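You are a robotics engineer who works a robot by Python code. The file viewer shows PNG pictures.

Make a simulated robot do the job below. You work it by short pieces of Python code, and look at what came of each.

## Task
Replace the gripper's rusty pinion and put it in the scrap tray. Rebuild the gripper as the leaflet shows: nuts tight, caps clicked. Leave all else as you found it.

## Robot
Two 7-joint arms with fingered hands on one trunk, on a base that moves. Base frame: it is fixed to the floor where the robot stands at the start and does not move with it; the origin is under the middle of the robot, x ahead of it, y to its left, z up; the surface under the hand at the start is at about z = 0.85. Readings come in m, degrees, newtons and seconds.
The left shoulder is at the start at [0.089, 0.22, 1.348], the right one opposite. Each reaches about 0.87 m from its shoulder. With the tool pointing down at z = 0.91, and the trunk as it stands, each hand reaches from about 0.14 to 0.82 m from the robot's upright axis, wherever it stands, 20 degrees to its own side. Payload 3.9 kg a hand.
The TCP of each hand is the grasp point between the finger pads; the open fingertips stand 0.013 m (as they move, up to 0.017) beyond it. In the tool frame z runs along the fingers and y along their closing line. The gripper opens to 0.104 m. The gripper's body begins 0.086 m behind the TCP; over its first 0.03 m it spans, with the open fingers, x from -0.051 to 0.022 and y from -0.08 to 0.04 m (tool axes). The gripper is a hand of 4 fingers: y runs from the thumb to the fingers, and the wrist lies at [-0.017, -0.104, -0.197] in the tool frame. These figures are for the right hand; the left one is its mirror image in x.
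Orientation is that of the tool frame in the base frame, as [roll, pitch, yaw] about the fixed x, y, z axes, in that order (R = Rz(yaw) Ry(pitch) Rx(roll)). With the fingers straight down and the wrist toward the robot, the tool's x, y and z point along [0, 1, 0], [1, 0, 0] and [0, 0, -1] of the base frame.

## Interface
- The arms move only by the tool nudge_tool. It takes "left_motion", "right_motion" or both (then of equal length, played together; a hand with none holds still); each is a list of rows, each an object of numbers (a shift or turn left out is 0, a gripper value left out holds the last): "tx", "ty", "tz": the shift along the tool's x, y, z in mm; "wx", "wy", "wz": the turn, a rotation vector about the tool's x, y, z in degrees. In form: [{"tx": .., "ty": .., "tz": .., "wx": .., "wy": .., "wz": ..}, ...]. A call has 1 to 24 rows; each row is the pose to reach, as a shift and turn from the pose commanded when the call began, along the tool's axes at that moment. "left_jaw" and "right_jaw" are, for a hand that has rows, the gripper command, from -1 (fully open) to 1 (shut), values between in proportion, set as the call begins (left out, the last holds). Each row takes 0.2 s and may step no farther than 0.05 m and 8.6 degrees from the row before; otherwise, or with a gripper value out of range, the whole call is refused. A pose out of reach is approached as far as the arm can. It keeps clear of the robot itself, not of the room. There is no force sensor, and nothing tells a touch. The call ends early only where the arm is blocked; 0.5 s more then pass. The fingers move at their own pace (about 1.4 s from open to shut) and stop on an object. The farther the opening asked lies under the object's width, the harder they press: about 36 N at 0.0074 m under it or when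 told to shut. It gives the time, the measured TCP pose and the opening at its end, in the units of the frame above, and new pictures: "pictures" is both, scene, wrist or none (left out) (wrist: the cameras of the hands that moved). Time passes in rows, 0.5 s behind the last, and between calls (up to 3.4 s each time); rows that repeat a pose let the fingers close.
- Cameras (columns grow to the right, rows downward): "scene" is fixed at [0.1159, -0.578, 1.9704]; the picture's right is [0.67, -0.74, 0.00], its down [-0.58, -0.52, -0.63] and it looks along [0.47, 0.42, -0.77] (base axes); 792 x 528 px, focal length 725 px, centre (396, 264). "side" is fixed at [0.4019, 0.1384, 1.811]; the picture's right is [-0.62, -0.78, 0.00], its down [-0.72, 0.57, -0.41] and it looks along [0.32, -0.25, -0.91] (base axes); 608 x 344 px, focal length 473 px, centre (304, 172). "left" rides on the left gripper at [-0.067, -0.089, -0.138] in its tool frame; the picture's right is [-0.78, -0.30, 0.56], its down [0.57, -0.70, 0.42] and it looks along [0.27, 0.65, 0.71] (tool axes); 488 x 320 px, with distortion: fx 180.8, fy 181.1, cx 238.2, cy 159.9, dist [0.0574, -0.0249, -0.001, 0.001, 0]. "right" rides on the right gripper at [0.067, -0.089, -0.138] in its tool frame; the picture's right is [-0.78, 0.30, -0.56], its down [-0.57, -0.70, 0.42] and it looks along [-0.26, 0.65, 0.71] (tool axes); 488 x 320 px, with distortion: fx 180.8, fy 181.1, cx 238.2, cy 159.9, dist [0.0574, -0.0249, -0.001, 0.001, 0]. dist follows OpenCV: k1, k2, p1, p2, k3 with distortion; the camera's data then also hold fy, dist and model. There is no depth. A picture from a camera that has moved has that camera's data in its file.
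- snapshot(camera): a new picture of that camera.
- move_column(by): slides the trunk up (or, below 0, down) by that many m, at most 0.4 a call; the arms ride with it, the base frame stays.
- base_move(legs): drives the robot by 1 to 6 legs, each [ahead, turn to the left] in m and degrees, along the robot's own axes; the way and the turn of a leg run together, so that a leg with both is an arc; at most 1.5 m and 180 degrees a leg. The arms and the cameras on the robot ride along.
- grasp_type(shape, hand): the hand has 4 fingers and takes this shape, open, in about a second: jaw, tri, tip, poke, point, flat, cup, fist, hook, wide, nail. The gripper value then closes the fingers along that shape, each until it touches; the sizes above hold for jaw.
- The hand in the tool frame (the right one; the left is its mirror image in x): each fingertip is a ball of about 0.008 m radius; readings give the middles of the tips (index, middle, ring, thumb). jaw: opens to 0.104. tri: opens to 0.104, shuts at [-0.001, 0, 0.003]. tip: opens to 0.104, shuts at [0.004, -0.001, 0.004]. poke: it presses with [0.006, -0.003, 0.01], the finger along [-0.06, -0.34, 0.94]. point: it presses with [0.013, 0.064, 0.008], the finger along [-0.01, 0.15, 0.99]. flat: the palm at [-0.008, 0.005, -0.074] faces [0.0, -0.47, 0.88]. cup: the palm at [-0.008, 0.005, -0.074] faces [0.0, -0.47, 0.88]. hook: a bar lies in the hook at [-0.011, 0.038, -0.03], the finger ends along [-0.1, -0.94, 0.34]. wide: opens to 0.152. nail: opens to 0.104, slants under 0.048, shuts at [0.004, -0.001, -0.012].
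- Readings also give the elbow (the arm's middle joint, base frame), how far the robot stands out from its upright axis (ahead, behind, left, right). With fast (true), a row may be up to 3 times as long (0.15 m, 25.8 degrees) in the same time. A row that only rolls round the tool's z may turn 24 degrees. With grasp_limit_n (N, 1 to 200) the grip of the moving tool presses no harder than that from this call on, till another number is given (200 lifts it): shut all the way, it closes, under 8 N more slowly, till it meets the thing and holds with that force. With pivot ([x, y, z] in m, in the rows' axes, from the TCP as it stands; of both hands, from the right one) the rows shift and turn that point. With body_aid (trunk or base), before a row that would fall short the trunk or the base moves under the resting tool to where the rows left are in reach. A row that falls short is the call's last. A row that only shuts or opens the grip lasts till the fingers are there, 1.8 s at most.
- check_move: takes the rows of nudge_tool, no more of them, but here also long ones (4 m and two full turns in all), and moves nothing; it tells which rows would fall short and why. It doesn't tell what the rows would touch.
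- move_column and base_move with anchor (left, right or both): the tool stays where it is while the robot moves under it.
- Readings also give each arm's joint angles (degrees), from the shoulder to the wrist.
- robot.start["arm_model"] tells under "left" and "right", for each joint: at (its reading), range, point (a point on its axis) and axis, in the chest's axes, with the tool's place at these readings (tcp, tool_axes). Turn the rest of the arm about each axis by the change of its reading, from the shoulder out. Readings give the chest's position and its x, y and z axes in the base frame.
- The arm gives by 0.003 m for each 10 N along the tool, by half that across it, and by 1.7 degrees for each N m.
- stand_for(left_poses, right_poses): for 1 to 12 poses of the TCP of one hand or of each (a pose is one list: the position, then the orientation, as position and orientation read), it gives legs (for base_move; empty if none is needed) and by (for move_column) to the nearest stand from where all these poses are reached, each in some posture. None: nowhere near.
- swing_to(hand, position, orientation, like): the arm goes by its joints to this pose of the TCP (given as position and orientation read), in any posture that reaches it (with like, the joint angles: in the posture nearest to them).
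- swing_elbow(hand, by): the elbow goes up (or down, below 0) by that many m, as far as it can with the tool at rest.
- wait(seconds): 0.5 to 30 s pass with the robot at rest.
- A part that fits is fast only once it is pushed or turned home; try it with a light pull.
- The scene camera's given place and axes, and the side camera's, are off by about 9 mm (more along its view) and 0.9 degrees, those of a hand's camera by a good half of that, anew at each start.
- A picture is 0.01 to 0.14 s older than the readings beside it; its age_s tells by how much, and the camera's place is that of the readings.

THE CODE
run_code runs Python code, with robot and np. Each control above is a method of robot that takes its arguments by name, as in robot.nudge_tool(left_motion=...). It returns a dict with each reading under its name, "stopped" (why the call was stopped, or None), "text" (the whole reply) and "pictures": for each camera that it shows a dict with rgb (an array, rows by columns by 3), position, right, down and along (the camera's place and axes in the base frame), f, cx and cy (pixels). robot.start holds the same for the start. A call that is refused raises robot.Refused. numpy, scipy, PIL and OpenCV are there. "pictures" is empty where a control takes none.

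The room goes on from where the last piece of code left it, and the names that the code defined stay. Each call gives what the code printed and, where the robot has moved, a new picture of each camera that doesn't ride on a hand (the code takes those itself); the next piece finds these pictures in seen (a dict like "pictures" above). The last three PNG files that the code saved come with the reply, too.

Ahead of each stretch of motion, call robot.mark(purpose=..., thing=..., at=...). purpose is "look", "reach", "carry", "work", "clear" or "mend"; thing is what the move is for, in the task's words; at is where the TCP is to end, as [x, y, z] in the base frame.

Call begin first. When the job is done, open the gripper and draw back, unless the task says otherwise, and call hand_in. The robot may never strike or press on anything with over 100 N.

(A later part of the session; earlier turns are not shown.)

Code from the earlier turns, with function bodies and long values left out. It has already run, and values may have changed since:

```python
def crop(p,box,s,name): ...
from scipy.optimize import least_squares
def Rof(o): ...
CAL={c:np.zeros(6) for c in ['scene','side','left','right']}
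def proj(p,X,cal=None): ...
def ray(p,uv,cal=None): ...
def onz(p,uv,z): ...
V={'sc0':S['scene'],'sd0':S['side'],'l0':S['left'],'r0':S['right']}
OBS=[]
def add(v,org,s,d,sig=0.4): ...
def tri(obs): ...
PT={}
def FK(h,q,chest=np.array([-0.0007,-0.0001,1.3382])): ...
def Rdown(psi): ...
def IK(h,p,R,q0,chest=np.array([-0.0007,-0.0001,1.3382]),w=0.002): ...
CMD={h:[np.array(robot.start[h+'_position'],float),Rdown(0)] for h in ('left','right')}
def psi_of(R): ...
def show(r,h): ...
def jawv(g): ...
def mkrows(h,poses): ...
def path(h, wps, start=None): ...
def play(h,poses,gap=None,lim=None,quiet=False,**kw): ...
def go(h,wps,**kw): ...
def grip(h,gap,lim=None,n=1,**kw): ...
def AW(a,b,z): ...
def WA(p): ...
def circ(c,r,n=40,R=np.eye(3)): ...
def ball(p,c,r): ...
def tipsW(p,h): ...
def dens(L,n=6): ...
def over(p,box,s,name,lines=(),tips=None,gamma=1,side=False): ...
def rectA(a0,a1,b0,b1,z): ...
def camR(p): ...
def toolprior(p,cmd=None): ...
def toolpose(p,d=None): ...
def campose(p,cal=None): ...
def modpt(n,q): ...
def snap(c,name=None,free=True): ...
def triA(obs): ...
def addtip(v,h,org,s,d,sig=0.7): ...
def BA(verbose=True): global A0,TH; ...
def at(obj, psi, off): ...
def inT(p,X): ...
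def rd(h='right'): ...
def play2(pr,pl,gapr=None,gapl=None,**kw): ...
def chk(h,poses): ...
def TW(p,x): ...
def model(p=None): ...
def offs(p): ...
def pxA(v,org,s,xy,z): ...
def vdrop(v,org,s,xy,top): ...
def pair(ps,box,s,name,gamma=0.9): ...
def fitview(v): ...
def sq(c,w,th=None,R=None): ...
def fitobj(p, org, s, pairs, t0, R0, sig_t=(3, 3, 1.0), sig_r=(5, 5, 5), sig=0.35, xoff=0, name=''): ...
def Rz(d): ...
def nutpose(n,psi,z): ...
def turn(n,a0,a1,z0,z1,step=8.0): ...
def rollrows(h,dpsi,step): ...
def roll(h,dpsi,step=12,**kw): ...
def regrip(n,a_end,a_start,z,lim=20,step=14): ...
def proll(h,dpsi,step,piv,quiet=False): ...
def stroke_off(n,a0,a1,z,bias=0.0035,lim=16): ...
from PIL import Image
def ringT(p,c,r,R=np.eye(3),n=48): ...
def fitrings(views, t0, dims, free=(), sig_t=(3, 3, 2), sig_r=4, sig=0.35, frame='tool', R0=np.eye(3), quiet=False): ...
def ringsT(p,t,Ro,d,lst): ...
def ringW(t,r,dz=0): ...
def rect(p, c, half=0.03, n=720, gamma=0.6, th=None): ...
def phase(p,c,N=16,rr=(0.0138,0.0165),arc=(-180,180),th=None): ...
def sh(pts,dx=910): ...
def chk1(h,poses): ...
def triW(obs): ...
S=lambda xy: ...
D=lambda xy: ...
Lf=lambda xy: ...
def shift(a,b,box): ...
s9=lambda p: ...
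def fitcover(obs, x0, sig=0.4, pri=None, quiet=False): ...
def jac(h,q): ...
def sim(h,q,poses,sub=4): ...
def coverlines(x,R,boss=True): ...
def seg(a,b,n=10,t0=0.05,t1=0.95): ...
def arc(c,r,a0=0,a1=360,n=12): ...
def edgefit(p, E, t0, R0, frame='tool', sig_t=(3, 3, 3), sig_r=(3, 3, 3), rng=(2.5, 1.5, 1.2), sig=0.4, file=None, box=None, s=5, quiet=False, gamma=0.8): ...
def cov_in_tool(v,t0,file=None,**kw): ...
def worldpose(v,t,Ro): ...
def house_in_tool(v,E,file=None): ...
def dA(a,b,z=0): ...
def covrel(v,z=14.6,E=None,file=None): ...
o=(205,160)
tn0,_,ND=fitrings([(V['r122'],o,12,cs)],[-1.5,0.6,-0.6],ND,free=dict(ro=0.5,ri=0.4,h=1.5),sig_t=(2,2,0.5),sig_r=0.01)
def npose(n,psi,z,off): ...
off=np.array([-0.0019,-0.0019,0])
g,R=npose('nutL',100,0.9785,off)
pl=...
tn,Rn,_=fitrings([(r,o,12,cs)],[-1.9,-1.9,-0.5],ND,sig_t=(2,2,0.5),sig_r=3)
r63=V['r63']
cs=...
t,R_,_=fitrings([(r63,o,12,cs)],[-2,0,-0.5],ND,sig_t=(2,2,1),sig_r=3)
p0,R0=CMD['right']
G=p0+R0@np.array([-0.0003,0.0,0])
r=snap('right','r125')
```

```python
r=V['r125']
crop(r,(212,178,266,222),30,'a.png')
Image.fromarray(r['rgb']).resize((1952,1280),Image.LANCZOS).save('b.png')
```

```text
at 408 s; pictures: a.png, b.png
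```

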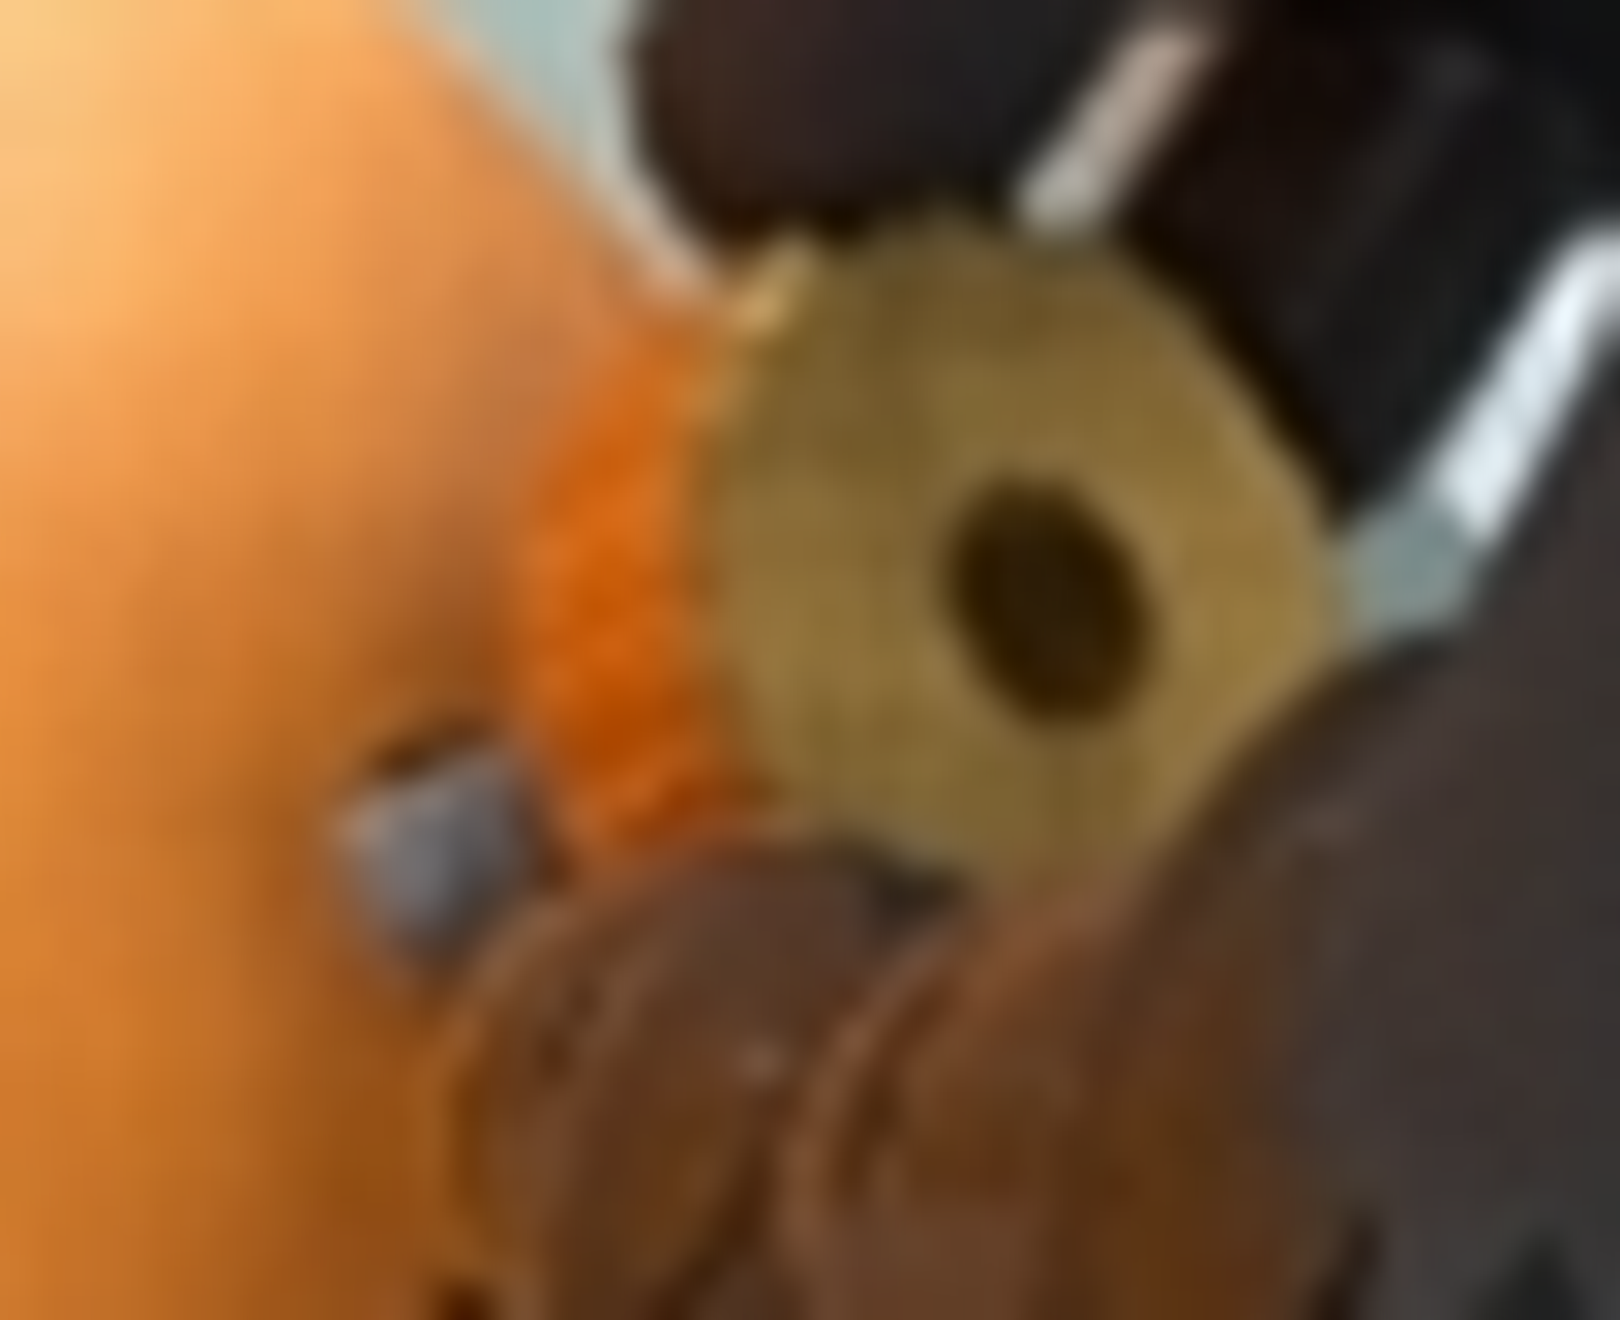

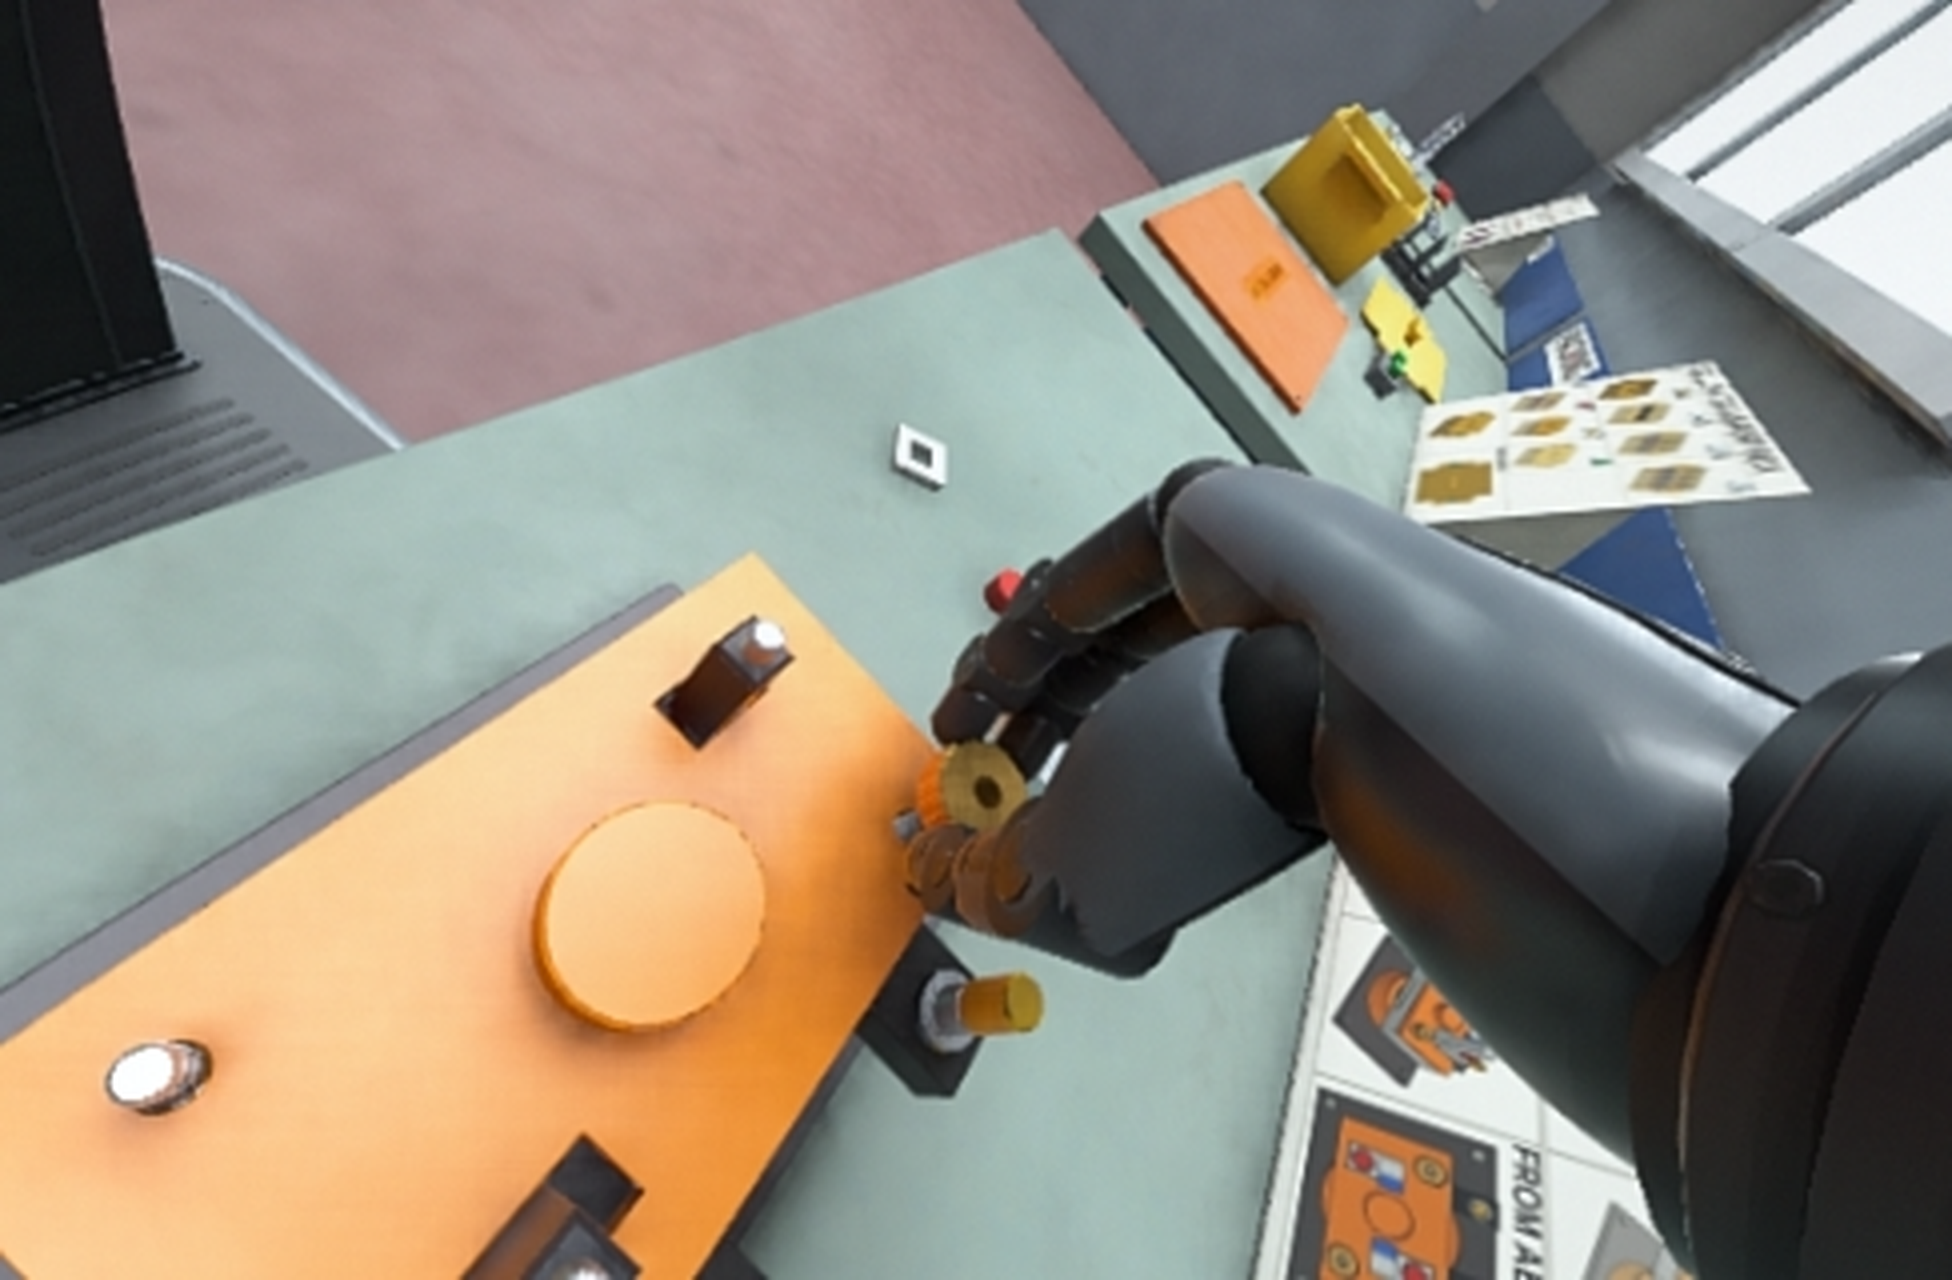

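```python
r=V['r125']; o3=(212,178)
add('r125',(0,0),4,dict(bNL=(675,583),nutR=(140,1078),sL=(1022,1002)),0.5)
add('r125',(0,0),4,dict(cNL=(754,551)),0.8)
fitview('r125'); print('offs',offs(r)*1000,'stud top',inT(r,PT['nutL']))
cs=[('ro','0',[(950,212),(790,250),(700,400),(690,600),(745,770),(1130,255),(1260,410),(1345,600)]),('ri','0',[(1025,478),(945,570),(1070,735),(1155,640),(985,680),(1115,530)]),('ro','h',[(520,620),(545,470),(570,780),(620,350)])]
zt=inT(r,PT['nutL'])[2]-16.5
t5,R5,_=fitrings([(r,o3,30,cs)],[-2.5,-1.9,zt],ND,sig_t=(2,2,0.4),sig_r=4); print('bottom',t5+R5@[0,0,16.5])
cs=[('r','0',[(333,850),(365,935),(430,985),(370,788)])]
ts,_,_=fitrings([(r,o3,30,cs)],inT(r,PT['nutL']-[0,0,0.0166]),dict(r=4.0),sig_t=(1,1,0.3),sig_r=0.01)
for v in ['r%d'%i for i in range(43,64)]:
    P,R,_=V[v]['right_']; print(v,np.round(P*1000,1),round(psi_of(R)),end=' | ')
```

```text
r125 d [-0.5  1.   0.5] [-0.01  0.01 -0.02] rms 0.96
offs [-0.7559  1.9118  5.0874] stud top [-1.9 -3.9 14.9]
t [-3.05 -1.64 -1.56] tilt [3.6 1.4] {'ro': 14.15, 'ri': 4.06, 'h': 9.21} sd [0.2 0.3 0.4 1.3 1.3] rms px 0.29
bottom [-2.6334 -2.6866 14.8986]
t [-0.3  -4.03 31.56] tilt [-0. -0.] {'r': 4.0} sd [0.3 0.3 0.3 0.  0. ] rms px 0.15
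r43 [ 635.3 -148.5  972.6] -90 | r44 [ 636.1 -147.9  956.2] -90 | r45 [ 633.6 -146.3  956.1] -50 | r46 [ 629.7 -152.   957.4] 100 | r47 [ 629.7 -152.   957.8] 100 | r48 [ 635.5 -150.   956.8] -90 | r49 [ 631.6 -151.7  958.9] 100 | r50 [ 631.6 -151.7  959.3] 100 | r51 [ 635.  -148.4  957.9] -90 | r52 [ 632.4 -149.   959.6] 5 | r53 [ 632.7 -151.4  960.7] 100 | r54 [ 636.4 -148.6  957.2] -90 | r55 [ 631.8 -148.9  960.3] 5 | r56 [ 632.2 -151.1  961.3] 100 | r57 [ 635.2 -148.2  959.1] -90 | r58 [ 632.3 -146.7  960.1] 5 | r59 [ 629.9 -152.   961.5] 100 | r60 [ 636.9 -149.6  959.3] -90 | r61 [ 633.2 -148.5  961.9] 5 | r62 [ 631.5 -151.5  962.4] 100 | r63 [ 631.  -152.2  987.7] 100 |
at 408 s; pictures: none, as the robot has not moved
```

```python
Image.fromarray(V['r62']['rgb']).resize((1952,1280),Image.LANCZOS).save('b.png')
crop(V['r62'],(212,178,266,222),30,'a.png')
crop(V['r63'],(212,178,266,222),30,'c.png')
```

```text
at 408 s; pictures: b.png, a.png, c.png
```

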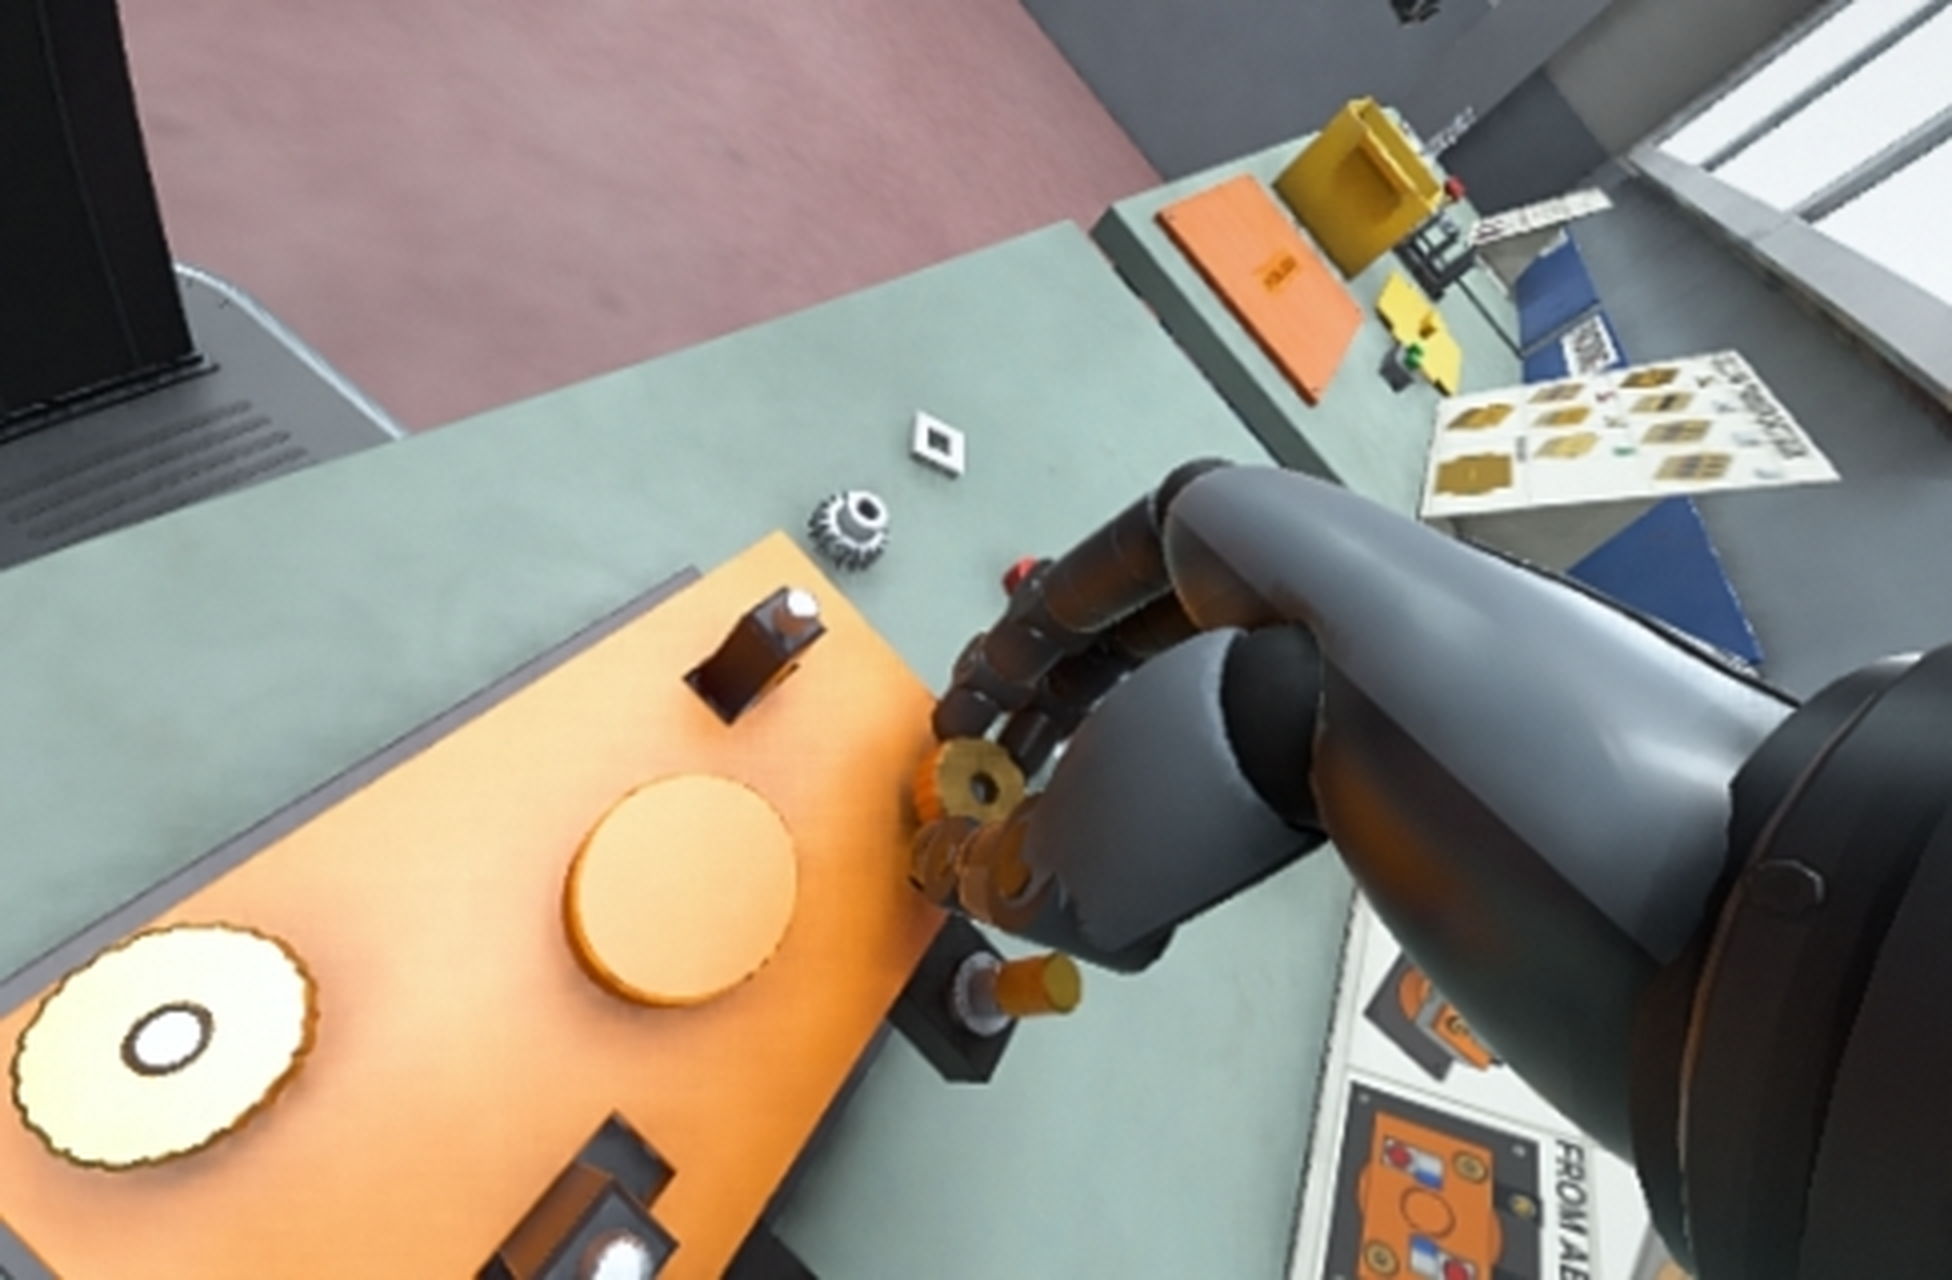

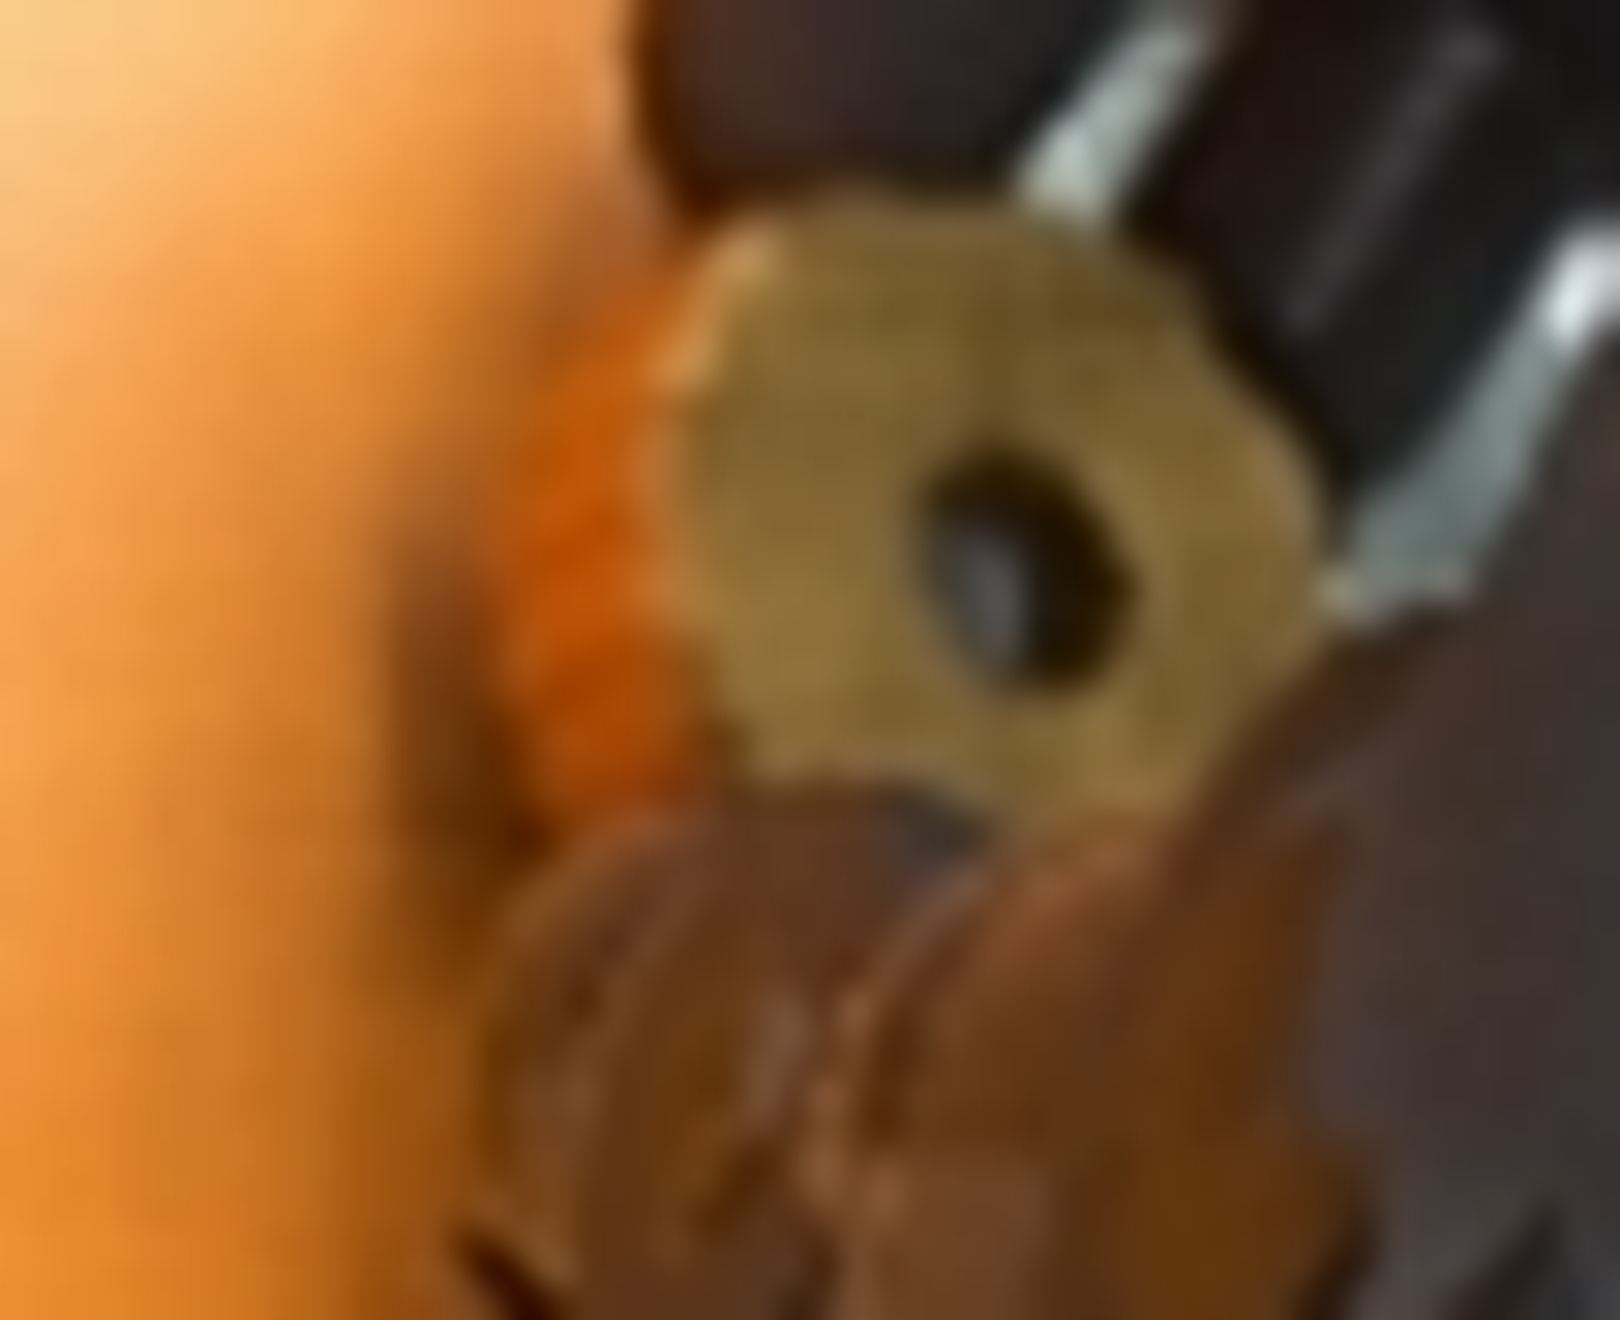

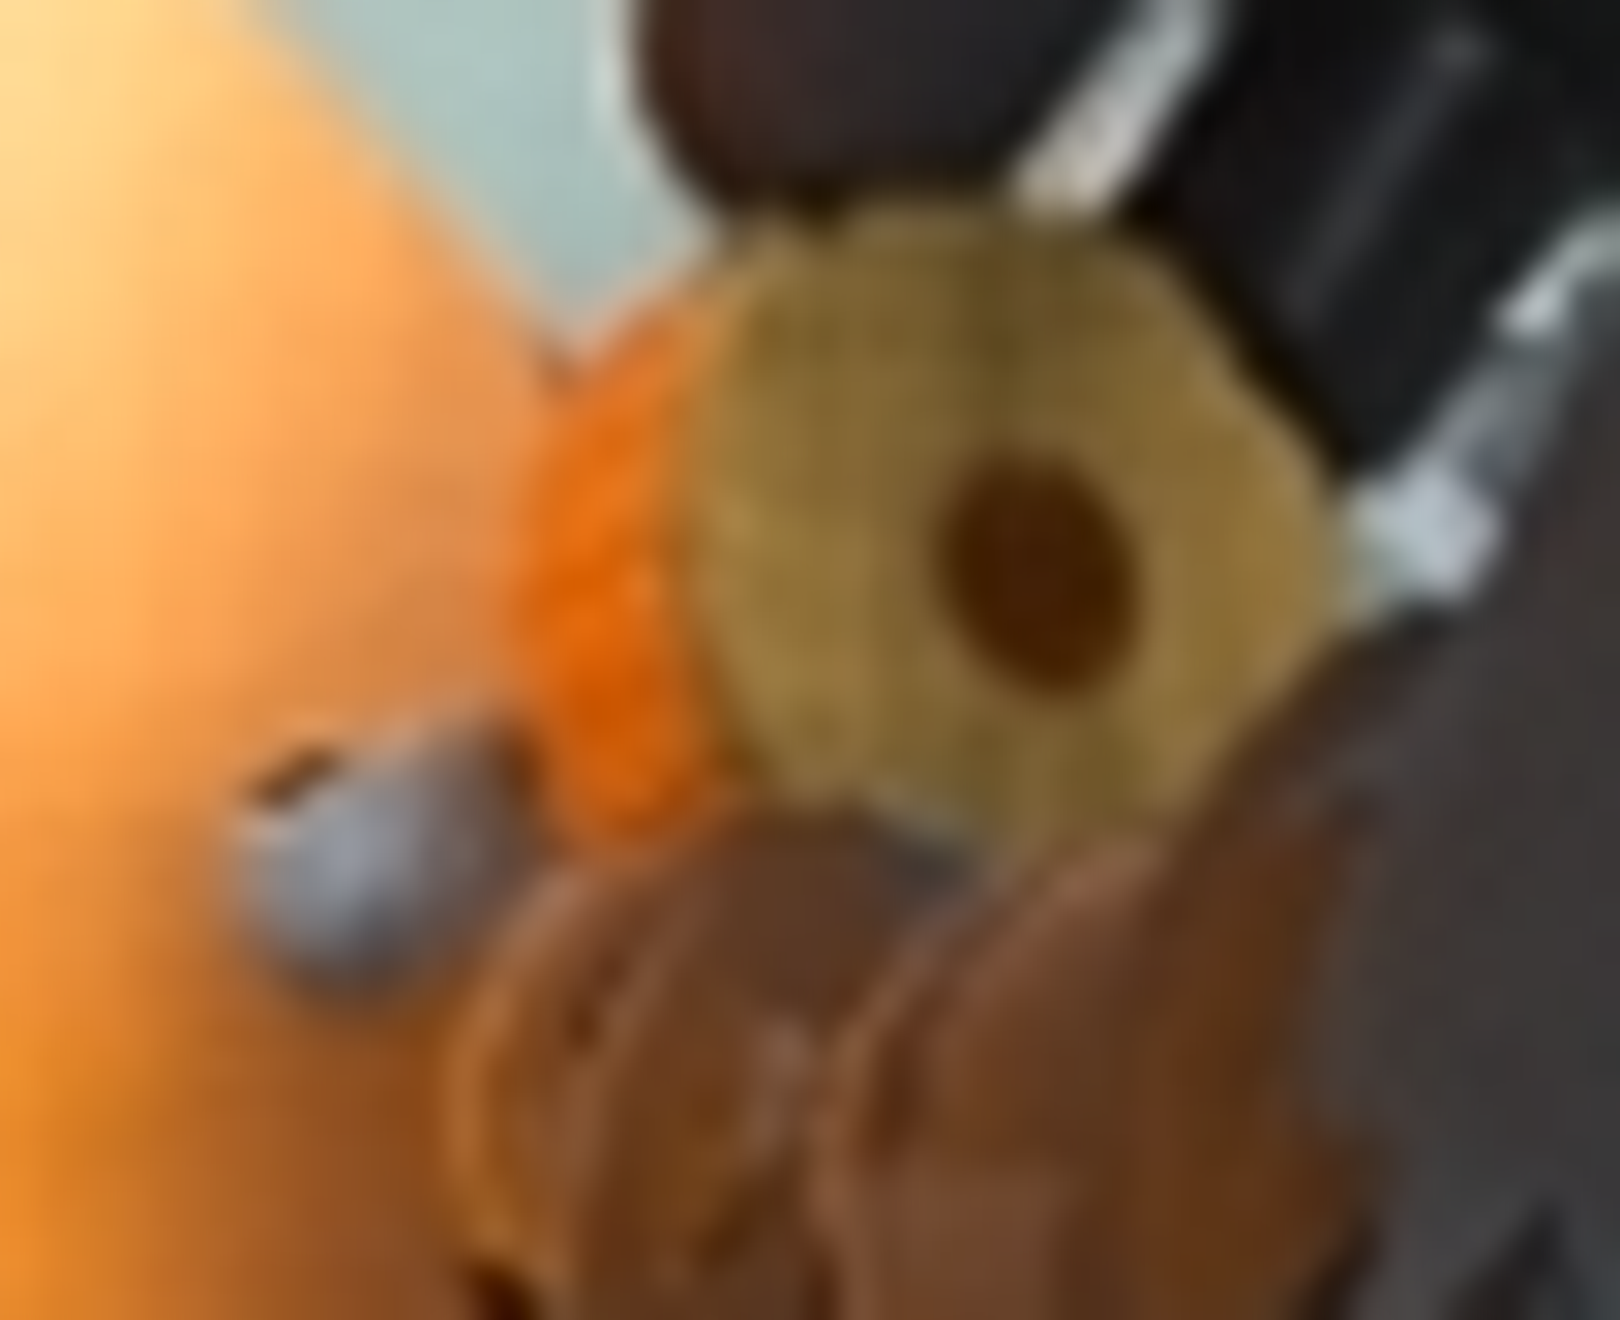

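```python
add('r62',(0,0),4,dict(bNL=(694,566),nutR=(168,1038),sL=(1062,982)),0.5); add('r62',(0,0),4,dict(cNL=(780,528)),0.8)
def fitview2(v,st_=0.002,sr=0.003):
    p=V[v]; ol=[o for o in OBS if o[0]==v and o[1] in PT]
    f=lambda d:np.concatenate([((proj(p,np.array([PT[o[1]] for o in ol]),np.concatenate([CAL[p['cam']],d]))-np.array([o[2] for o in ol]))/np.array([o[3] for o in ol])[:,None]).ravel(),d/np.array([st_]*3+[sr]*3)])
    s=least_squares(f,np.zeros(6),x_scale=0.001); p['d']=s.x; print(v,'d',np.round(s.x[:3]*1000,1),np.round(np.degrees(s.x[3:]),2),np.round(s.fun[:-6],1))
for v in ('r62','r124','r125'): fitview2(v)
c62=onz(V['r62'],np.array(o3)+np.array([1018,570])/30,0.963); c125=onz(V['r125'],np.array(o3)+np.array([1050,605])/30,0.9743)
c124=onz(V['r124'],np.array([205,160])+np.array([492,462])/12,toolpose(V['r124'])[0][2]+0.0005)
for c,v in ((c62,'r62'),(c124,'r124'),(c125,'r125')): print(v,np.round((c-PT['nutL'])*1000,1),'in tool axes',np.round(Rdown(100).T@(c-PT['nutL'])*1000,1),'TCP',np.round(toolpose(V[v])[0]*1000,1))
cs=[('ro','0',[(880,192),(740,235),(660,390),(655,570),(715,760),(1130,235),(1260,390),(1328,560)]),('ri','0',[(1000,442),(912,535),(1040,700),(1132,590),(950,650),(1085,490)]),('ro','h',[(497,590),(520,440),(545,790),(610,310)])]
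t6,R6,_=fitrings([(V['r62'],o3,30,cs)],[-2.5,-1,inT(V['r62'],c62)[2]],ND,sig_t=(2,2,0.4),sig_r=4)
```

```text
r62 d [-0.5  1.1  0.2] [-0.08 -0.02  0.04] [-0.8  0.4 -0.1 -0.1  0.4 -0.4  0.5  0.5]
r124 d [-0.7  0.5  0.1] [-0.07 -0.01 -0.09] [-0.8  0.2 -0.1 -0.5  0.4  0.4  0.5  0.6]
r125 d [-0.6  1.1  0.9] [-0.12  0.02  0.03] [-1.9 -0.2  0.  -0.5  1.   0.3  0.5  1.1]
r62 [-0.9 -1.4  5.3] in tool axes [ 1.2 -1.2 -5.3] TCP [ 630.6 -151.1  962.1]
r124 [-0.4  1.5 21.8] in tool axes [  0.1   1.5 -21.8] TCP [ 630.1 -147.2  979. ]
r125 [ 0.8  3.  16.6] in tool axes [ -1.3   2.8 -16.6] TCP [ 630.9 -146.3  973. ]
t [-2.07 -0.76 -0.87] tilt [ 1.4 -0.1] {'ro': 14.15, 'ri': 4.06, 'h': 9.21} sd [0.2 0.3 0.4 1.4 1.3] rms px 0.30
at 408 s; pictures: none, as the robot has not moved
```

```python
robot.mark(purpose='mend',thing='left nut',at=[float(G[0]),float(G[1]),0.962])
G1=G+Rdown(100)@np.array([0.0018,-0.0014,0])
go('right',[([G[0],G[1],0.9745],100,0.0035),([G1[0],G1[1],0.9745],100,0.0012),([G1[0],G1[1],0.9695],100,0.001)])
r=snap('right','r126')
crop(r,(212,178,266,222),30,'a.png')
```

```text
t 409.7 right pos [ 0.6296 -0.148   0.9693] psi 100.1 | err mm [-0.6  2.  -0.2] deg [ 0.1 -0.2  0.1] gap 0.0204 stopped None
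   tips [[7.8, 17.0, 4.0], [-10.2, 17.0, 4.2], [-29.9, -3.4, -64.3], [-0.4, -21.0, 2.6]] q [69.8, 43.7, -75.9, 60.6, 124.7, -66.9, -82.3]
at 410 s; pictures: scene, side, a.png
```

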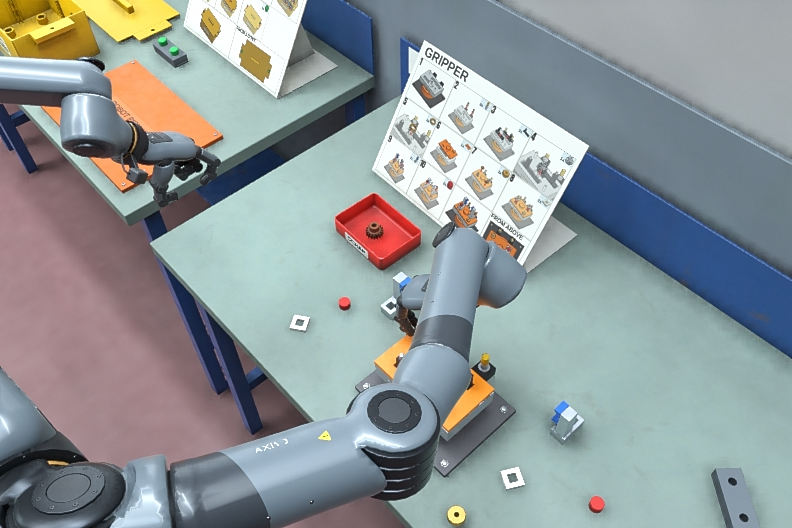

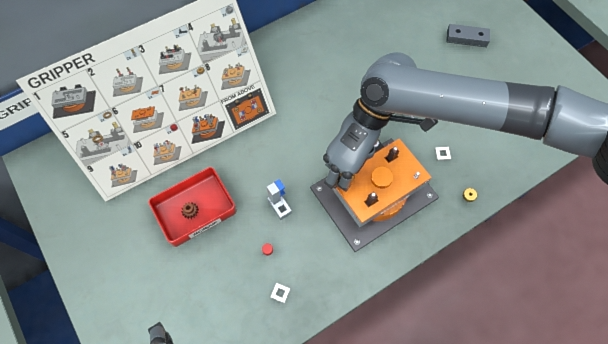

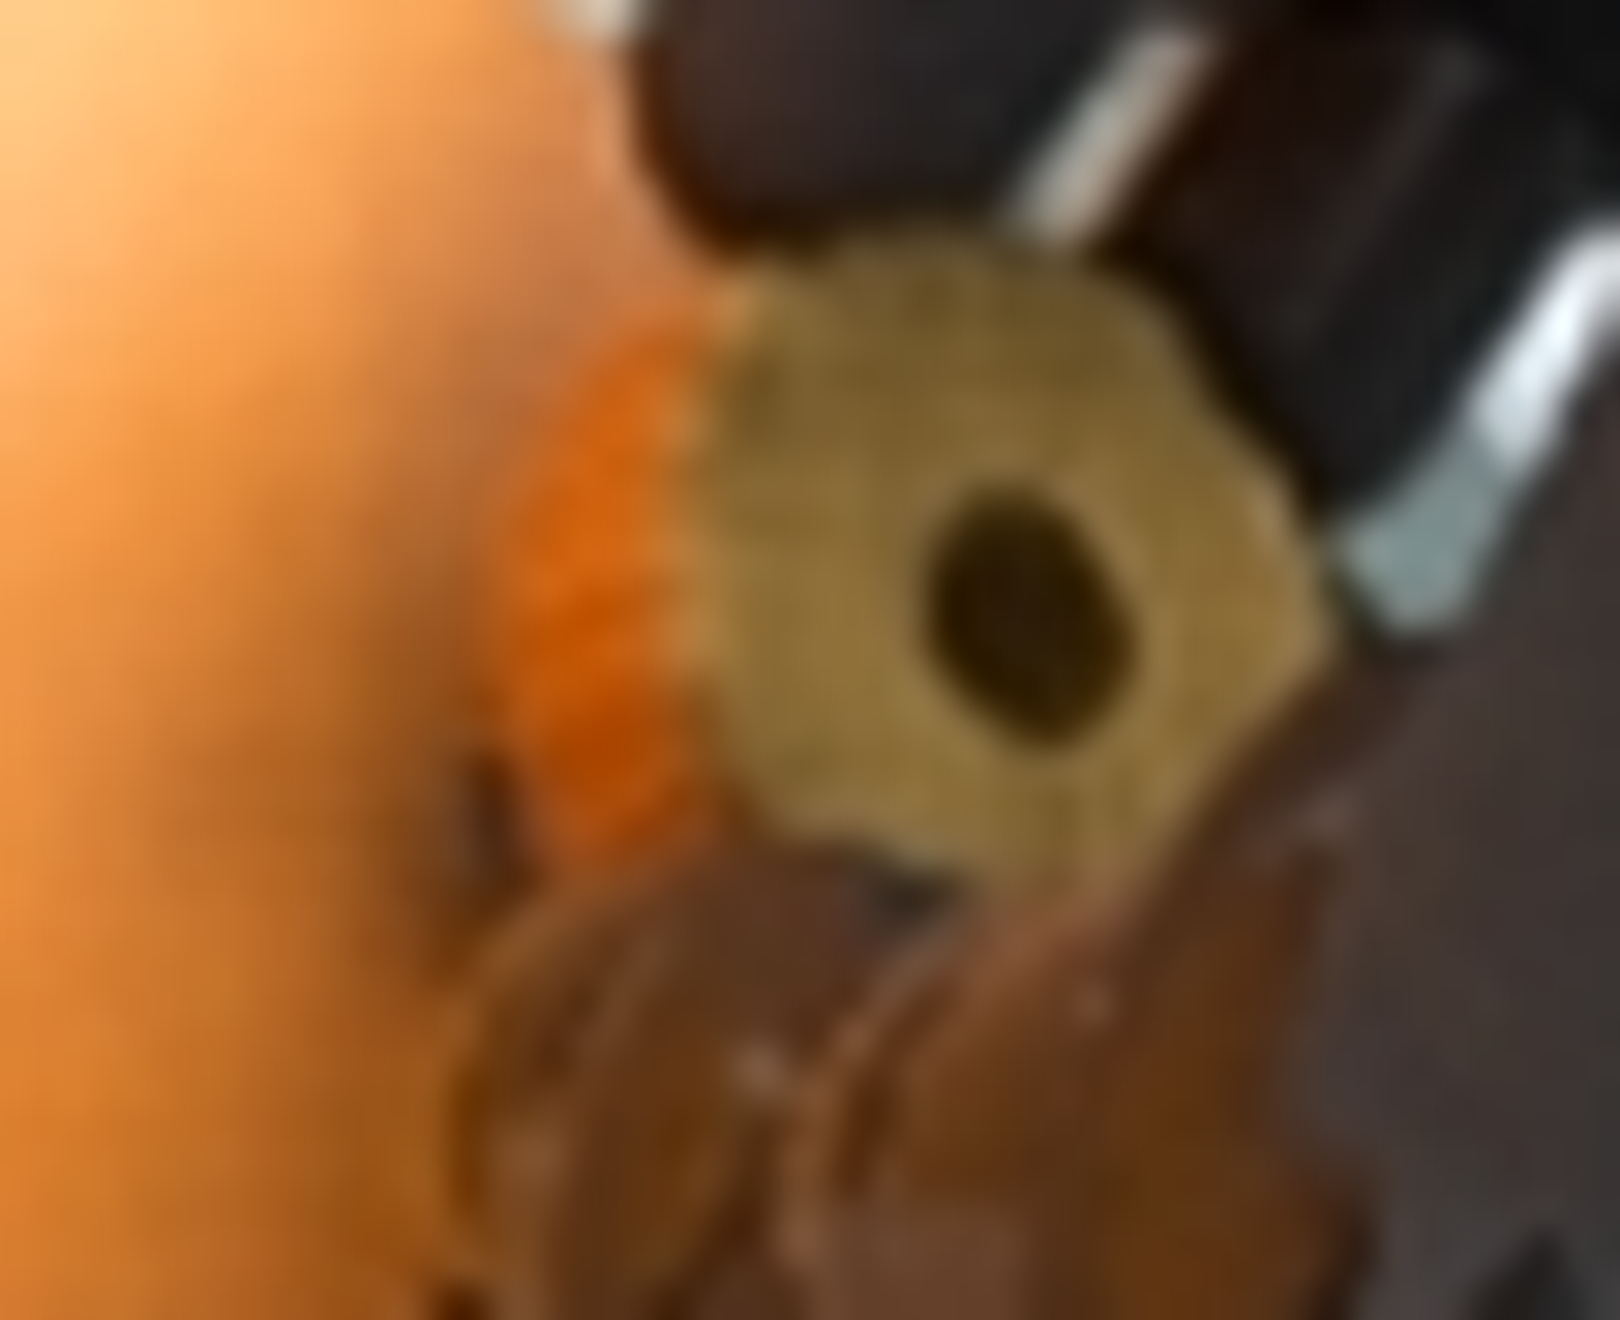

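```python
robot.mark(purpose='work',thing='left nut',at=[float(G1[0]),float(G1[1]),0.957])
go('right',[([G1[0],G1[1],0.9600],100,0.0016)])
r=snap('right','r127')
proll('right',-190,14,np.array([-0.0026,-0.0012,0]))
r=snap('right','r128')
pair([V['r127'],V['r128']],(205,160,280,235),12,'a.png')
```

```text
t 411.0 right pos [ 0.6297 -0.1487  0.963 ] psi 100.1 | err mm [-0.5  1.3  3. ] deg [ 0.2 -0.3  0.1] gap 0.0203 stopped None
   tips [[8.3, 15.1, 3.5], [-10.2, 17.0, 4.2], [-29.9, -3.4, -64.3], [-0.4, -21.0, 2.6]] q [69.9, 42.9, -77.2, 59.1, 125.8, -66.2, -83.7]
t 414.6 right pos [ 0.636  -0.15    0.9619] psi -90.1 | err mm [0.4 1.9 1.9] deg [-0.1 -0.1 -0.1] gap 0.0214 stopped None
   tips [[8.0, 16.0, 4.0], [-11.4, 16.5, 3.2], [-29.9, -3.4, -64.3], [1.0, -20.2, 2.3]] q [67.8, 26.9, -80.1, 68.0, 56.6, -103.6, 146.1]
at 415 s; pictures: scene, side, a.png
```

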